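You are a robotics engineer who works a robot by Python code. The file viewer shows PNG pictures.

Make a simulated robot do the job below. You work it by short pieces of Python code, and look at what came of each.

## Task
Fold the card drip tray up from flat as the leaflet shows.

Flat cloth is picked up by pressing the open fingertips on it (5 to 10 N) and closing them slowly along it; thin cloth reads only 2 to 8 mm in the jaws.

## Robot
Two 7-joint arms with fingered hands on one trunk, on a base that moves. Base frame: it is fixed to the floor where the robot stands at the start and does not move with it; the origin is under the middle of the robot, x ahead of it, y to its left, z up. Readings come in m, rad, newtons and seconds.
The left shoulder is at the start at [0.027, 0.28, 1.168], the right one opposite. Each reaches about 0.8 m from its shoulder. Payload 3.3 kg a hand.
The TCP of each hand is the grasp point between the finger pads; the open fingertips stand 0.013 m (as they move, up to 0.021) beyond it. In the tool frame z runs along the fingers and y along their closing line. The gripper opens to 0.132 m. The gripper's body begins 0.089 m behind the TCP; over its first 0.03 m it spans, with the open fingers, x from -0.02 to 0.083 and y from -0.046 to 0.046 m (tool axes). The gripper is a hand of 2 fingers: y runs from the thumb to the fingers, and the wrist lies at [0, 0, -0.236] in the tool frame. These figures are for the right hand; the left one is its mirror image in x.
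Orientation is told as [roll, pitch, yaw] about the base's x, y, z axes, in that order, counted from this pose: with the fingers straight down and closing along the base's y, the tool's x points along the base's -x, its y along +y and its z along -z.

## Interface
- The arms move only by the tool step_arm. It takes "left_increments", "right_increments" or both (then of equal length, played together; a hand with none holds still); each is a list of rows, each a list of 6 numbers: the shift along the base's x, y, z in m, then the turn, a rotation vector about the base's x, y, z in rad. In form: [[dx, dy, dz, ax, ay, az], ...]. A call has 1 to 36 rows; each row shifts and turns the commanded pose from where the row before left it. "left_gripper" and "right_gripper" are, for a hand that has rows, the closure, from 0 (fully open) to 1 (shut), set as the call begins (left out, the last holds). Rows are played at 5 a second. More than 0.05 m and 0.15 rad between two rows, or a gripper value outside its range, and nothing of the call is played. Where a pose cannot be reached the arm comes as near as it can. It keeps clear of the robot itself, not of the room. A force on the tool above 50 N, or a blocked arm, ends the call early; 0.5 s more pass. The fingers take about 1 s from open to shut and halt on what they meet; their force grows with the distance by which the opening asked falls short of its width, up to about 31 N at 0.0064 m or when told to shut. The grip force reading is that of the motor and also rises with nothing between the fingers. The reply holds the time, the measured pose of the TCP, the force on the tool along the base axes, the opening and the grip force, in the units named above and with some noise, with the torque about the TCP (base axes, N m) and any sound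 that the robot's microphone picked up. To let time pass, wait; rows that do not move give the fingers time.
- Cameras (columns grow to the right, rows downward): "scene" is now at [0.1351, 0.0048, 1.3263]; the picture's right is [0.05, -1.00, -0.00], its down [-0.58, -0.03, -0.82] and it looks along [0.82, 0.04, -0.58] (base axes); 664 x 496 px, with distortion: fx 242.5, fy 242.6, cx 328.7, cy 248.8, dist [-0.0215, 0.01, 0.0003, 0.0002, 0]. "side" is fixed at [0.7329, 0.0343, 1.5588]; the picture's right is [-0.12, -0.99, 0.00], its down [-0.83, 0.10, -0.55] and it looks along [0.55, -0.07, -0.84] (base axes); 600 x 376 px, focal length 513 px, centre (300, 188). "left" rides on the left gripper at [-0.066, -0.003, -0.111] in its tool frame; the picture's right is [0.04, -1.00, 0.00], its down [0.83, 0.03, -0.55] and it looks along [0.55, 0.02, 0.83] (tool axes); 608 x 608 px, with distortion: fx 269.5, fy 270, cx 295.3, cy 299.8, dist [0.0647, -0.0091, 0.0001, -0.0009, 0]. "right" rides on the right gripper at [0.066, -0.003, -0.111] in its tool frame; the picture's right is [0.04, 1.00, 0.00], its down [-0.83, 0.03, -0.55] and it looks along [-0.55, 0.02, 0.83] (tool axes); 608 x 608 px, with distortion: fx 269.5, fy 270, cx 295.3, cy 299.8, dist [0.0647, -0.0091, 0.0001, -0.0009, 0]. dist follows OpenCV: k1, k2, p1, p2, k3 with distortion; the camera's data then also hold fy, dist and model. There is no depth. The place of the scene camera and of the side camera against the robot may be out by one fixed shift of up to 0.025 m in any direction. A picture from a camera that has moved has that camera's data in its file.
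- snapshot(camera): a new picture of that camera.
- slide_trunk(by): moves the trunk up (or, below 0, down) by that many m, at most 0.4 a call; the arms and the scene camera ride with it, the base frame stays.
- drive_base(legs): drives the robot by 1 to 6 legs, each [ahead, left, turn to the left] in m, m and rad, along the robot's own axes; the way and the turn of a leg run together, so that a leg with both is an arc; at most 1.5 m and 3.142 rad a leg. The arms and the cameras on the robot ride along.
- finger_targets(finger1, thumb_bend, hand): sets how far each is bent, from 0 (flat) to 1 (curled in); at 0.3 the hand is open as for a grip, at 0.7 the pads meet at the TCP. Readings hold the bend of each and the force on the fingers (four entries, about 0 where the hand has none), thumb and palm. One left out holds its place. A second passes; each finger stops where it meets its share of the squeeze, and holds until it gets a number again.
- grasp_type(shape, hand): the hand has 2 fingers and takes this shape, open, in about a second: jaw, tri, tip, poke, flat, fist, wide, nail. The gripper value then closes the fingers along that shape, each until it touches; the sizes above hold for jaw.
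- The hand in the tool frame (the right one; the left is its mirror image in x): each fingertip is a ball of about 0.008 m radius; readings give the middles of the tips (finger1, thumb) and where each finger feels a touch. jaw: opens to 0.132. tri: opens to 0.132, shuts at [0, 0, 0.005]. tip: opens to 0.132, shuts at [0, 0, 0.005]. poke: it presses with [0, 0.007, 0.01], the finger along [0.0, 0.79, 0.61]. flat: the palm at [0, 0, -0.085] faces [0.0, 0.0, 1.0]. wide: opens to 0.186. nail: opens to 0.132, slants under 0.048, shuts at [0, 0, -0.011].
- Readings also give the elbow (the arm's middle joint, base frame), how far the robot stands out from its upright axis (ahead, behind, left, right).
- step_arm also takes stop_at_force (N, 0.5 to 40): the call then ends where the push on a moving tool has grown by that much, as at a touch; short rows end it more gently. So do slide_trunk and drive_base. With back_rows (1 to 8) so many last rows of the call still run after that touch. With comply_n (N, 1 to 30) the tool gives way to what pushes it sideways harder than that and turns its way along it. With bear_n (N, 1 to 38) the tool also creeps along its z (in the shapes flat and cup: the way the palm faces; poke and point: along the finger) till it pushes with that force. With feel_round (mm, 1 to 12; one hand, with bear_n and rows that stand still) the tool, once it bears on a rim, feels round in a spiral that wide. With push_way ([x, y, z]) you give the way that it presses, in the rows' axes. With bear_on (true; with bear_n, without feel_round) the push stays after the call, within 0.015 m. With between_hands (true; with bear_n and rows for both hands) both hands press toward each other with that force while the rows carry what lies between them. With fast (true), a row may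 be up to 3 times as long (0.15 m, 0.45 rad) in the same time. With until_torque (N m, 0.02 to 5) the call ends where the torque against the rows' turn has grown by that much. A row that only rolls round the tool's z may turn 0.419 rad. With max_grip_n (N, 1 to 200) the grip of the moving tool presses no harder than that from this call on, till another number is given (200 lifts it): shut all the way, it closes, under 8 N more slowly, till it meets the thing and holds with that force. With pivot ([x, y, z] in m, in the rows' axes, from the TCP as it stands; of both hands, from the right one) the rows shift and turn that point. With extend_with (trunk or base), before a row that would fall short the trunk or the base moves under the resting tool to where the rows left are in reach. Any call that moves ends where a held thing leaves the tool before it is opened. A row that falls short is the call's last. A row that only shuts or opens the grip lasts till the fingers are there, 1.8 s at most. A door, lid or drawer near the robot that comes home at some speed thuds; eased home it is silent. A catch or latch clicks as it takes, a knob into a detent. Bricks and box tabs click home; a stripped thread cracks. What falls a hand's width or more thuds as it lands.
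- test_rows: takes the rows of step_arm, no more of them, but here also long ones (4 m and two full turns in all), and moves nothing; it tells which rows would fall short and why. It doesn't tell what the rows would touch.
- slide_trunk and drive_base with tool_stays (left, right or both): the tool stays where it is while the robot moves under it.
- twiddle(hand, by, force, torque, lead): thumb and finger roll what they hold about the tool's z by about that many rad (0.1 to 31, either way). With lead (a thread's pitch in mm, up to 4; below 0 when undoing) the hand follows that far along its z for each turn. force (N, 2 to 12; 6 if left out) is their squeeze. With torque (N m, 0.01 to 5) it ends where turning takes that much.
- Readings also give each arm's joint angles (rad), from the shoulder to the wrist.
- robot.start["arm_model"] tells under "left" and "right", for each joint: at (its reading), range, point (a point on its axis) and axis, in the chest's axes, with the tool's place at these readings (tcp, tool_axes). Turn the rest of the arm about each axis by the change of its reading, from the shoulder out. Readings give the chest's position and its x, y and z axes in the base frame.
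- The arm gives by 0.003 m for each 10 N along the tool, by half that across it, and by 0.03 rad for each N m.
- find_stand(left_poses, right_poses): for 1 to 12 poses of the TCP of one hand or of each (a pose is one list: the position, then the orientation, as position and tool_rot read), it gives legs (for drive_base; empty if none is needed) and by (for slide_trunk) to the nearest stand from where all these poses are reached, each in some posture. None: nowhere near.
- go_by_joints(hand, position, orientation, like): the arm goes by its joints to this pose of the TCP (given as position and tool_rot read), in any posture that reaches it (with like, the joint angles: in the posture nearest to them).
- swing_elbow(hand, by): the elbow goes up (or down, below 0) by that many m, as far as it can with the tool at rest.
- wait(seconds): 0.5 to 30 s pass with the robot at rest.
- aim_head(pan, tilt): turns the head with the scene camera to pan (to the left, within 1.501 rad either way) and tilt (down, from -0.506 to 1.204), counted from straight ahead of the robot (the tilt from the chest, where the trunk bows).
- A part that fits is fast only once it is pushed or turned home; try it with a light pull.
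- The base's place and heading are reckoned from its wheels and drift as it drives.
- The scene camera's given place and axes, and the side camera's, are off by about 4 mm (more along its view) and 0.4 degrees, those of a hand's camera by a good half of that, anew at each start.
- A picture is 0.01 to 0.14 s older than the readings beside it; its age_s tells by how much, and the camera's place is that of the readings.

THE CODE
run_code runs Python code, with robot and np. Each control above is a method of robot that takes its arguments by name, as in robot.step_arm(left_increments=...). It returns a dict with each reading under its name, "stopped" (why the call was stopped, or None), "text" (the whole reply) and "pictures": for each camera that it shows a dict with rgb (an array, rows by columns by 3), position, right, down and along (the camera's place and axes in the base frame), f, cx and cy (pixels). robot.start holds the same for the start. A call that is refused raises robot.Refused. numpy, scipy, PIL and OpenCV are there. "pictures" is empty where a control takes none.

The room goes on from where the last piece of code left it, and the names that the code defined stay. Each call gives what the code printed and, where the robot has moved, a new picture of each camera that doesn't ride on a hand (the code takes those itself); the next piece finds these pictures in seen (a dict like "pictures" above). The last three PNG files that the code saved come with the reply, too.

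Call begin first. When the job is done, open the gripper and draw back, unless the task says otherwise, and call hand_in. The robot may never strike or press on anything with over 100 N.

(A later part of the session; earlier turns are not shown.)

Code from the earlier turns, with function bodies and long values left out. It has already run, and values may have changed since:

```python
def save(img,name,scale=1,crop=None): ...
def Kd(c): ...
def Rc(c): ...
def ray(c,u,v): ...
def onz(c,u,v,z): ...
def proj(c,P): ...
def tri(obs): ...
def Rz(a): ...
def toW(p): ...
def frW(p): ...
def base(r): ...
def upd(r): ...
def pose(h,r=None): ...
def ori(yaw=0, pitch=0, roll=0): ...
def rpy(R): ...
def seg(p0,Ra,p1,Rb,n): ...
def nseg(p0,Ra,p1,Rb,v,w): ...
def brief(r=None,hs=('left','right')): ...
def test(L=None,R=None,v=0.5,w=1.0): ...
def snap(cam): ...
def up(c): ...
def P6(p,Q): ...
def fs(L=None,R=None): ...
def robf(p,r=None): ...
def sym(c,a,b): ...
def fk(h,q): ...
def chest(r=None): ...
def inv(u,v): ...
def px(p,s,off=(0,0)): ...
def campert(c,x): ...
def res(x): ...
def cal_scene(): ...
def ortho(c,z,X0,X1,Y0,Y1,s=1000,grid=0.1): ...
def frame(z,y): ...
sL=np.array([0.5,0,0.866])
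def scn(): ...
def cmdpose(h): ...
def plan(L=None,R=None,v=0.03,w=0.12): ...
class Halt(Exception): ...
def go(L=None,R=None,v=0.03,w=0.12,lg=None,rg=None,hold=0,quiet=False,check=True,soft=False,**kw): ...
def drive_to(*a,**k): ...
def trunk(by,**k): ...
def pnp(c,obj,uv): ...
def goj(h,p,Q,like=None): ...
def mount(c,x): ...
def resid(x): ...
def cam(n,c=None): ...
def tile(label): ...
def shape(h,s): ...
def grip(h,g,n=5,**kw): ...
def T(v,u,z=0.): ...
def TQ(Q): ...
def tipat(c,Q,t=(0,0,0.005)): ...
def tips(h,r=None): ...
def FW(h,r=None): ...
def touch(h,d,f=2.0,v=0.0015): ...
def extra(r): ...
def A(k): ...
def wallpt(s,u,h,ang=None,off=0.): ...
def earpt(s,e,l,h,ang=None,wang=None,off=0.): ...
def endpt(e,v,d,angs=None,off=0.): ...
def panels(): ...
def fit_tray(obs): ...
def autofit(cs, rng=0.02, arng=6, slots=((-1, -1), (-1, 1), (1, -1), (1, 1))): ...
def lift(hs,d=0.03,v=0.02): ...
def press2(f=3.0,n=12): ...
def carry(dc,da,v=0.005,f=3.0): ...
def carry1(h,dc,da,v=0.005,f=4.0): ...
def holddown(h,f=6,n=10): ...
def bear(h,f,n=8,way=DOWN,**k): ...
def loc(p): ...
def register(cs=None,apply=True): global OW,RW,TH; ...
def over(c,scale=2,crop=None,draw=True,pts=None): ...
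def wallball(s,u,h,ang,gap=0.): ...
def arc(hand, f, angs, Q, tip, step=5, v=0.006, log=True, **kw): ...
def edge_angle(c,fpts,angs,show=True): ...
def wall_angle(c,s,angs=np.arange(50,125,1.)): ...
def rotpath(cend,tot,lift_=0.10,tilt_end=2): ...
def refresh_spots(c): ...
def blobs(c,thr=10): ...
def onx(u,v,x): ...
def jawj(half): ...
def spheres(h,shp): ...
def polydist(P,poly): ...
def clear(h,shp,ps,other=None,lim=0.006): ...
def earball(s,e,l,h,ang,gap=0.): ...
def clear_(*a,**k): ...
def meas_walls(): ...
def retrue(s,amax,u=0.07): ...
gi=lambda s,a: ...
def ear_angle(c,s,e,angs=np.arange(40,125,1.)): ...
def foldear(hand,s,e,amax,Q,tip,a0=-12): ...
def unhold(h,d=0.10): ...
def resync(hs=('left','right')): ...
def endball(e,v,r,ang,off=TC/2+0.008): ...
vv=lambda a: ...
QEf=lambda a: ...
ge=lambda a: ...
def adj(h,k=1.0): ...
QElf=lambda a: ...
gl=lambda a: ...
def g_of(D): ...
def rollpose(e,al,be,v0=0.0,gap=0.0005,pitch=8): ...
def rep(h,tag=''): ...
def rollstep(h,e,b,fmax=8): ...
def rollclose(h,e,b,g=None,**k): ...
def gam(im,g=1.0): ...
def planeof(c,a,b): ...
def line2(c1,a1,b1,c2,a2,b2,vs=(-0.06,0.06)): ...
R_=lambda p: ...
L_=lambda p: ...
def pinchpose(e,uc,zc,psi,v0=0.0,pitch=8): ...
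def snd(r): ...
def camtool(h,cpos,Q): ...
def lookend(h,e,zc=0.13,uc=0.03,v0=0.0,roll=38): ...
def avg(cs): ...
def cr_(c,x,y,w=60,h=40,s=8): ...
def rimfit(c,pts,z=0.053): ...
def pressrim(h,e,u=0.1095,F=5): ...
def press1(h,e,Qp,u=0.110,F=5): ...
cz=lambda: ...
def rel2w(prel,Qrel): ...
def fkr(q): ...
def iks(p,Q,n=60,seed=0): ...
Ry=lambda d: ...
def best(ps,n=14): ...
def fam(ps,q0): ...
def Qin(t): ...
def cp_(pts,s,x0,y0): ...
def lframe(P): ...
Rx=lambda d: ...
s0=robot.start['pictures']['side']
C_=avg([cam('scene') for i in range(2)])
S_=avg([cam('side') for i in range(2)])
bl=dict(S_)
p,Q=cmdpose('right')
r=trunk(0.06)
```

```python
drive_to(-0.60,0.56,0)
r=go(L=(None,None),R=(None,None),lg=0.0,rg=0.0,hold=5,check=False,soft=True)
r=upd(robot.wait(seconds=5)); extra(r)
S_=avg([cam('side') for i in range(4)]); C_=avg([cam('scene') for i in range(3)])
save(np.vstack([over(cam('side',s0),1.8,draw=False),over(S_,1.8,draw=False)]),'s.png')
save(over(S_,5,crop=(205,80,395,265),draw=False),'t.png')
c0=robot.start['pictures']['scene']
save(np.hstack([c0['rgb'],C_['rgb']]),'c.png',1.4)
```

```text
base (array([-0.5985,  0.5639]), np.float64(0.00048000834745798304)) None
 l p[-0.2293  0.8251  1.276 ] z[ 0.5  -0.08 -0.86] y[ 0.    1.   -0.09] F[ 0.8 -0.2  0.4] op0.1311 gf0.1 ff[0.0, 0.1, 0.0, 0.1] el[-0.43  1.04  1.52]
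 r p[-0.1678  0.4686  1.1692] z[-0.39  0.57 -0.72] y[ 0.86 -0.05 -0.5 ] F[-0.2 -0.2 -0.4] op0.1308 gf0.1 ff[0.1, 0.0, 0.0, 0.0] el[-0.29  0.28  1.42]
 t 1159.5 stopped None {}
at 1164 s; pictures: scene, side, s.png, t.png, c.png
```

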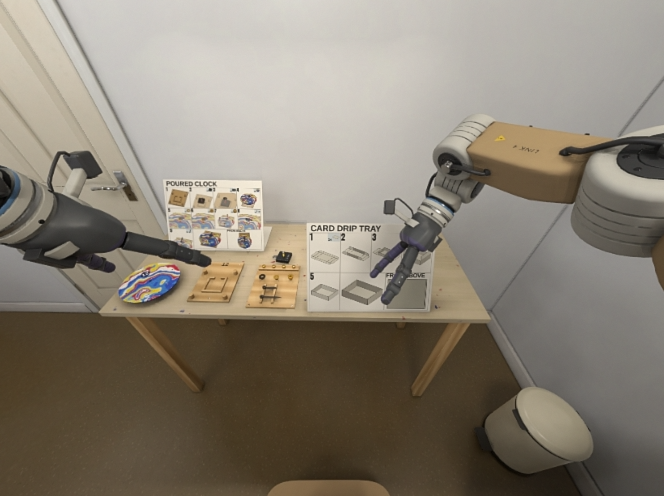

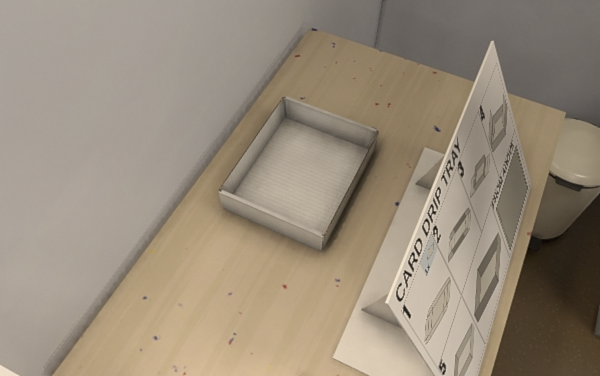

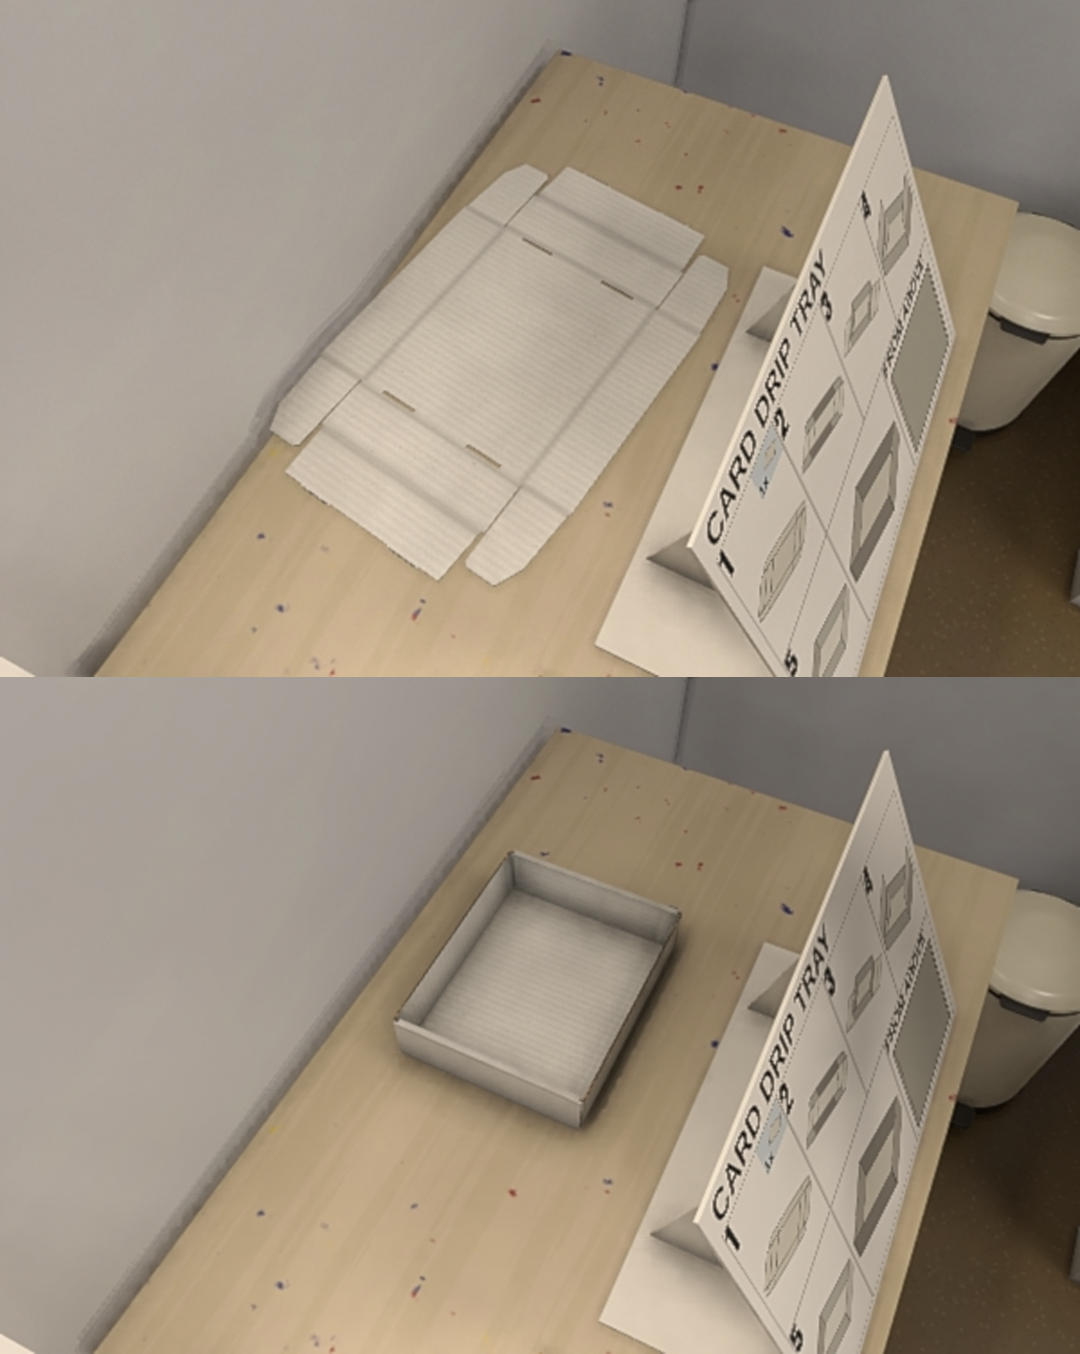

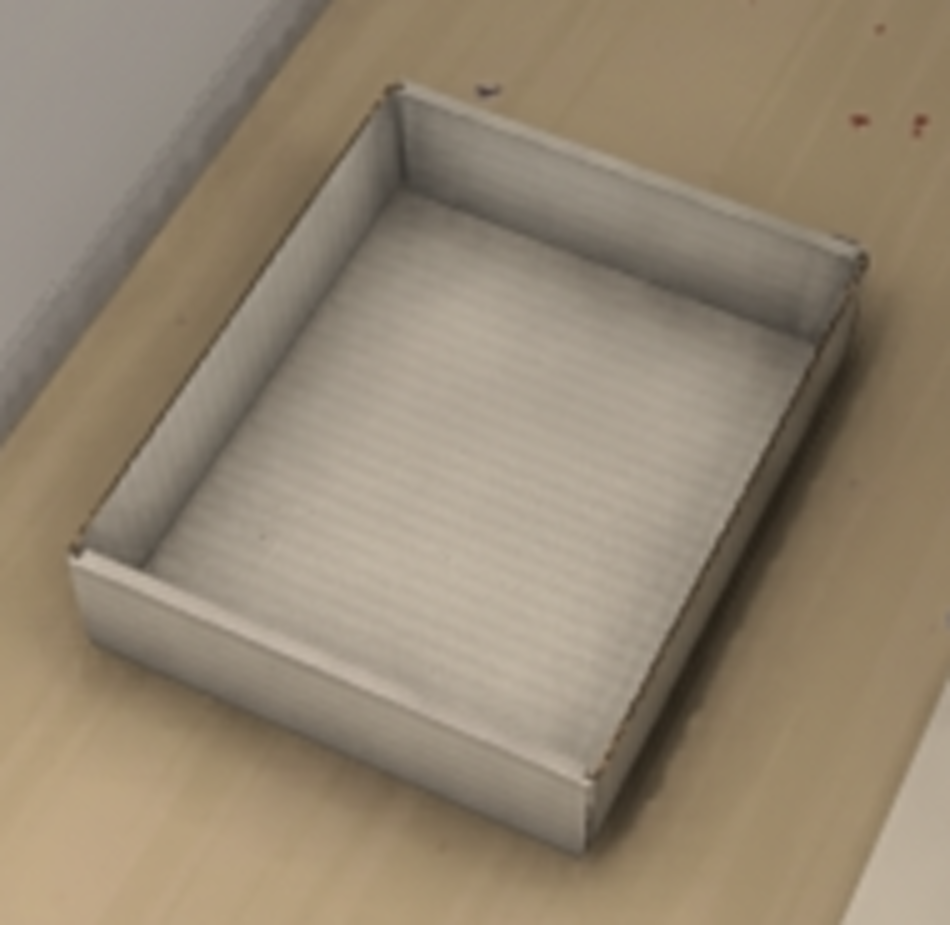

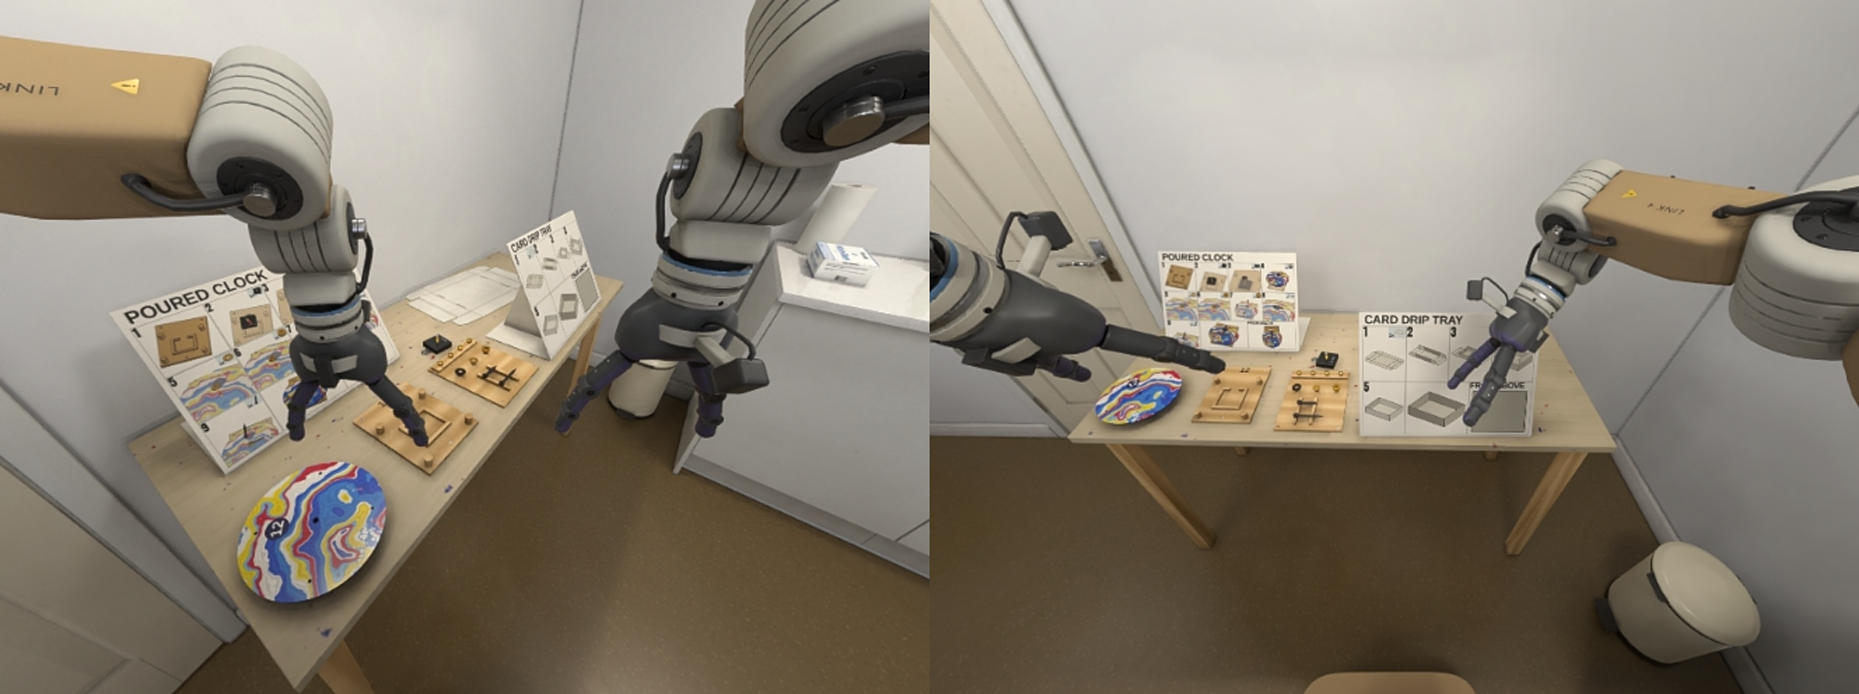

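Request:
hand_in()

```text
Handed in.
```

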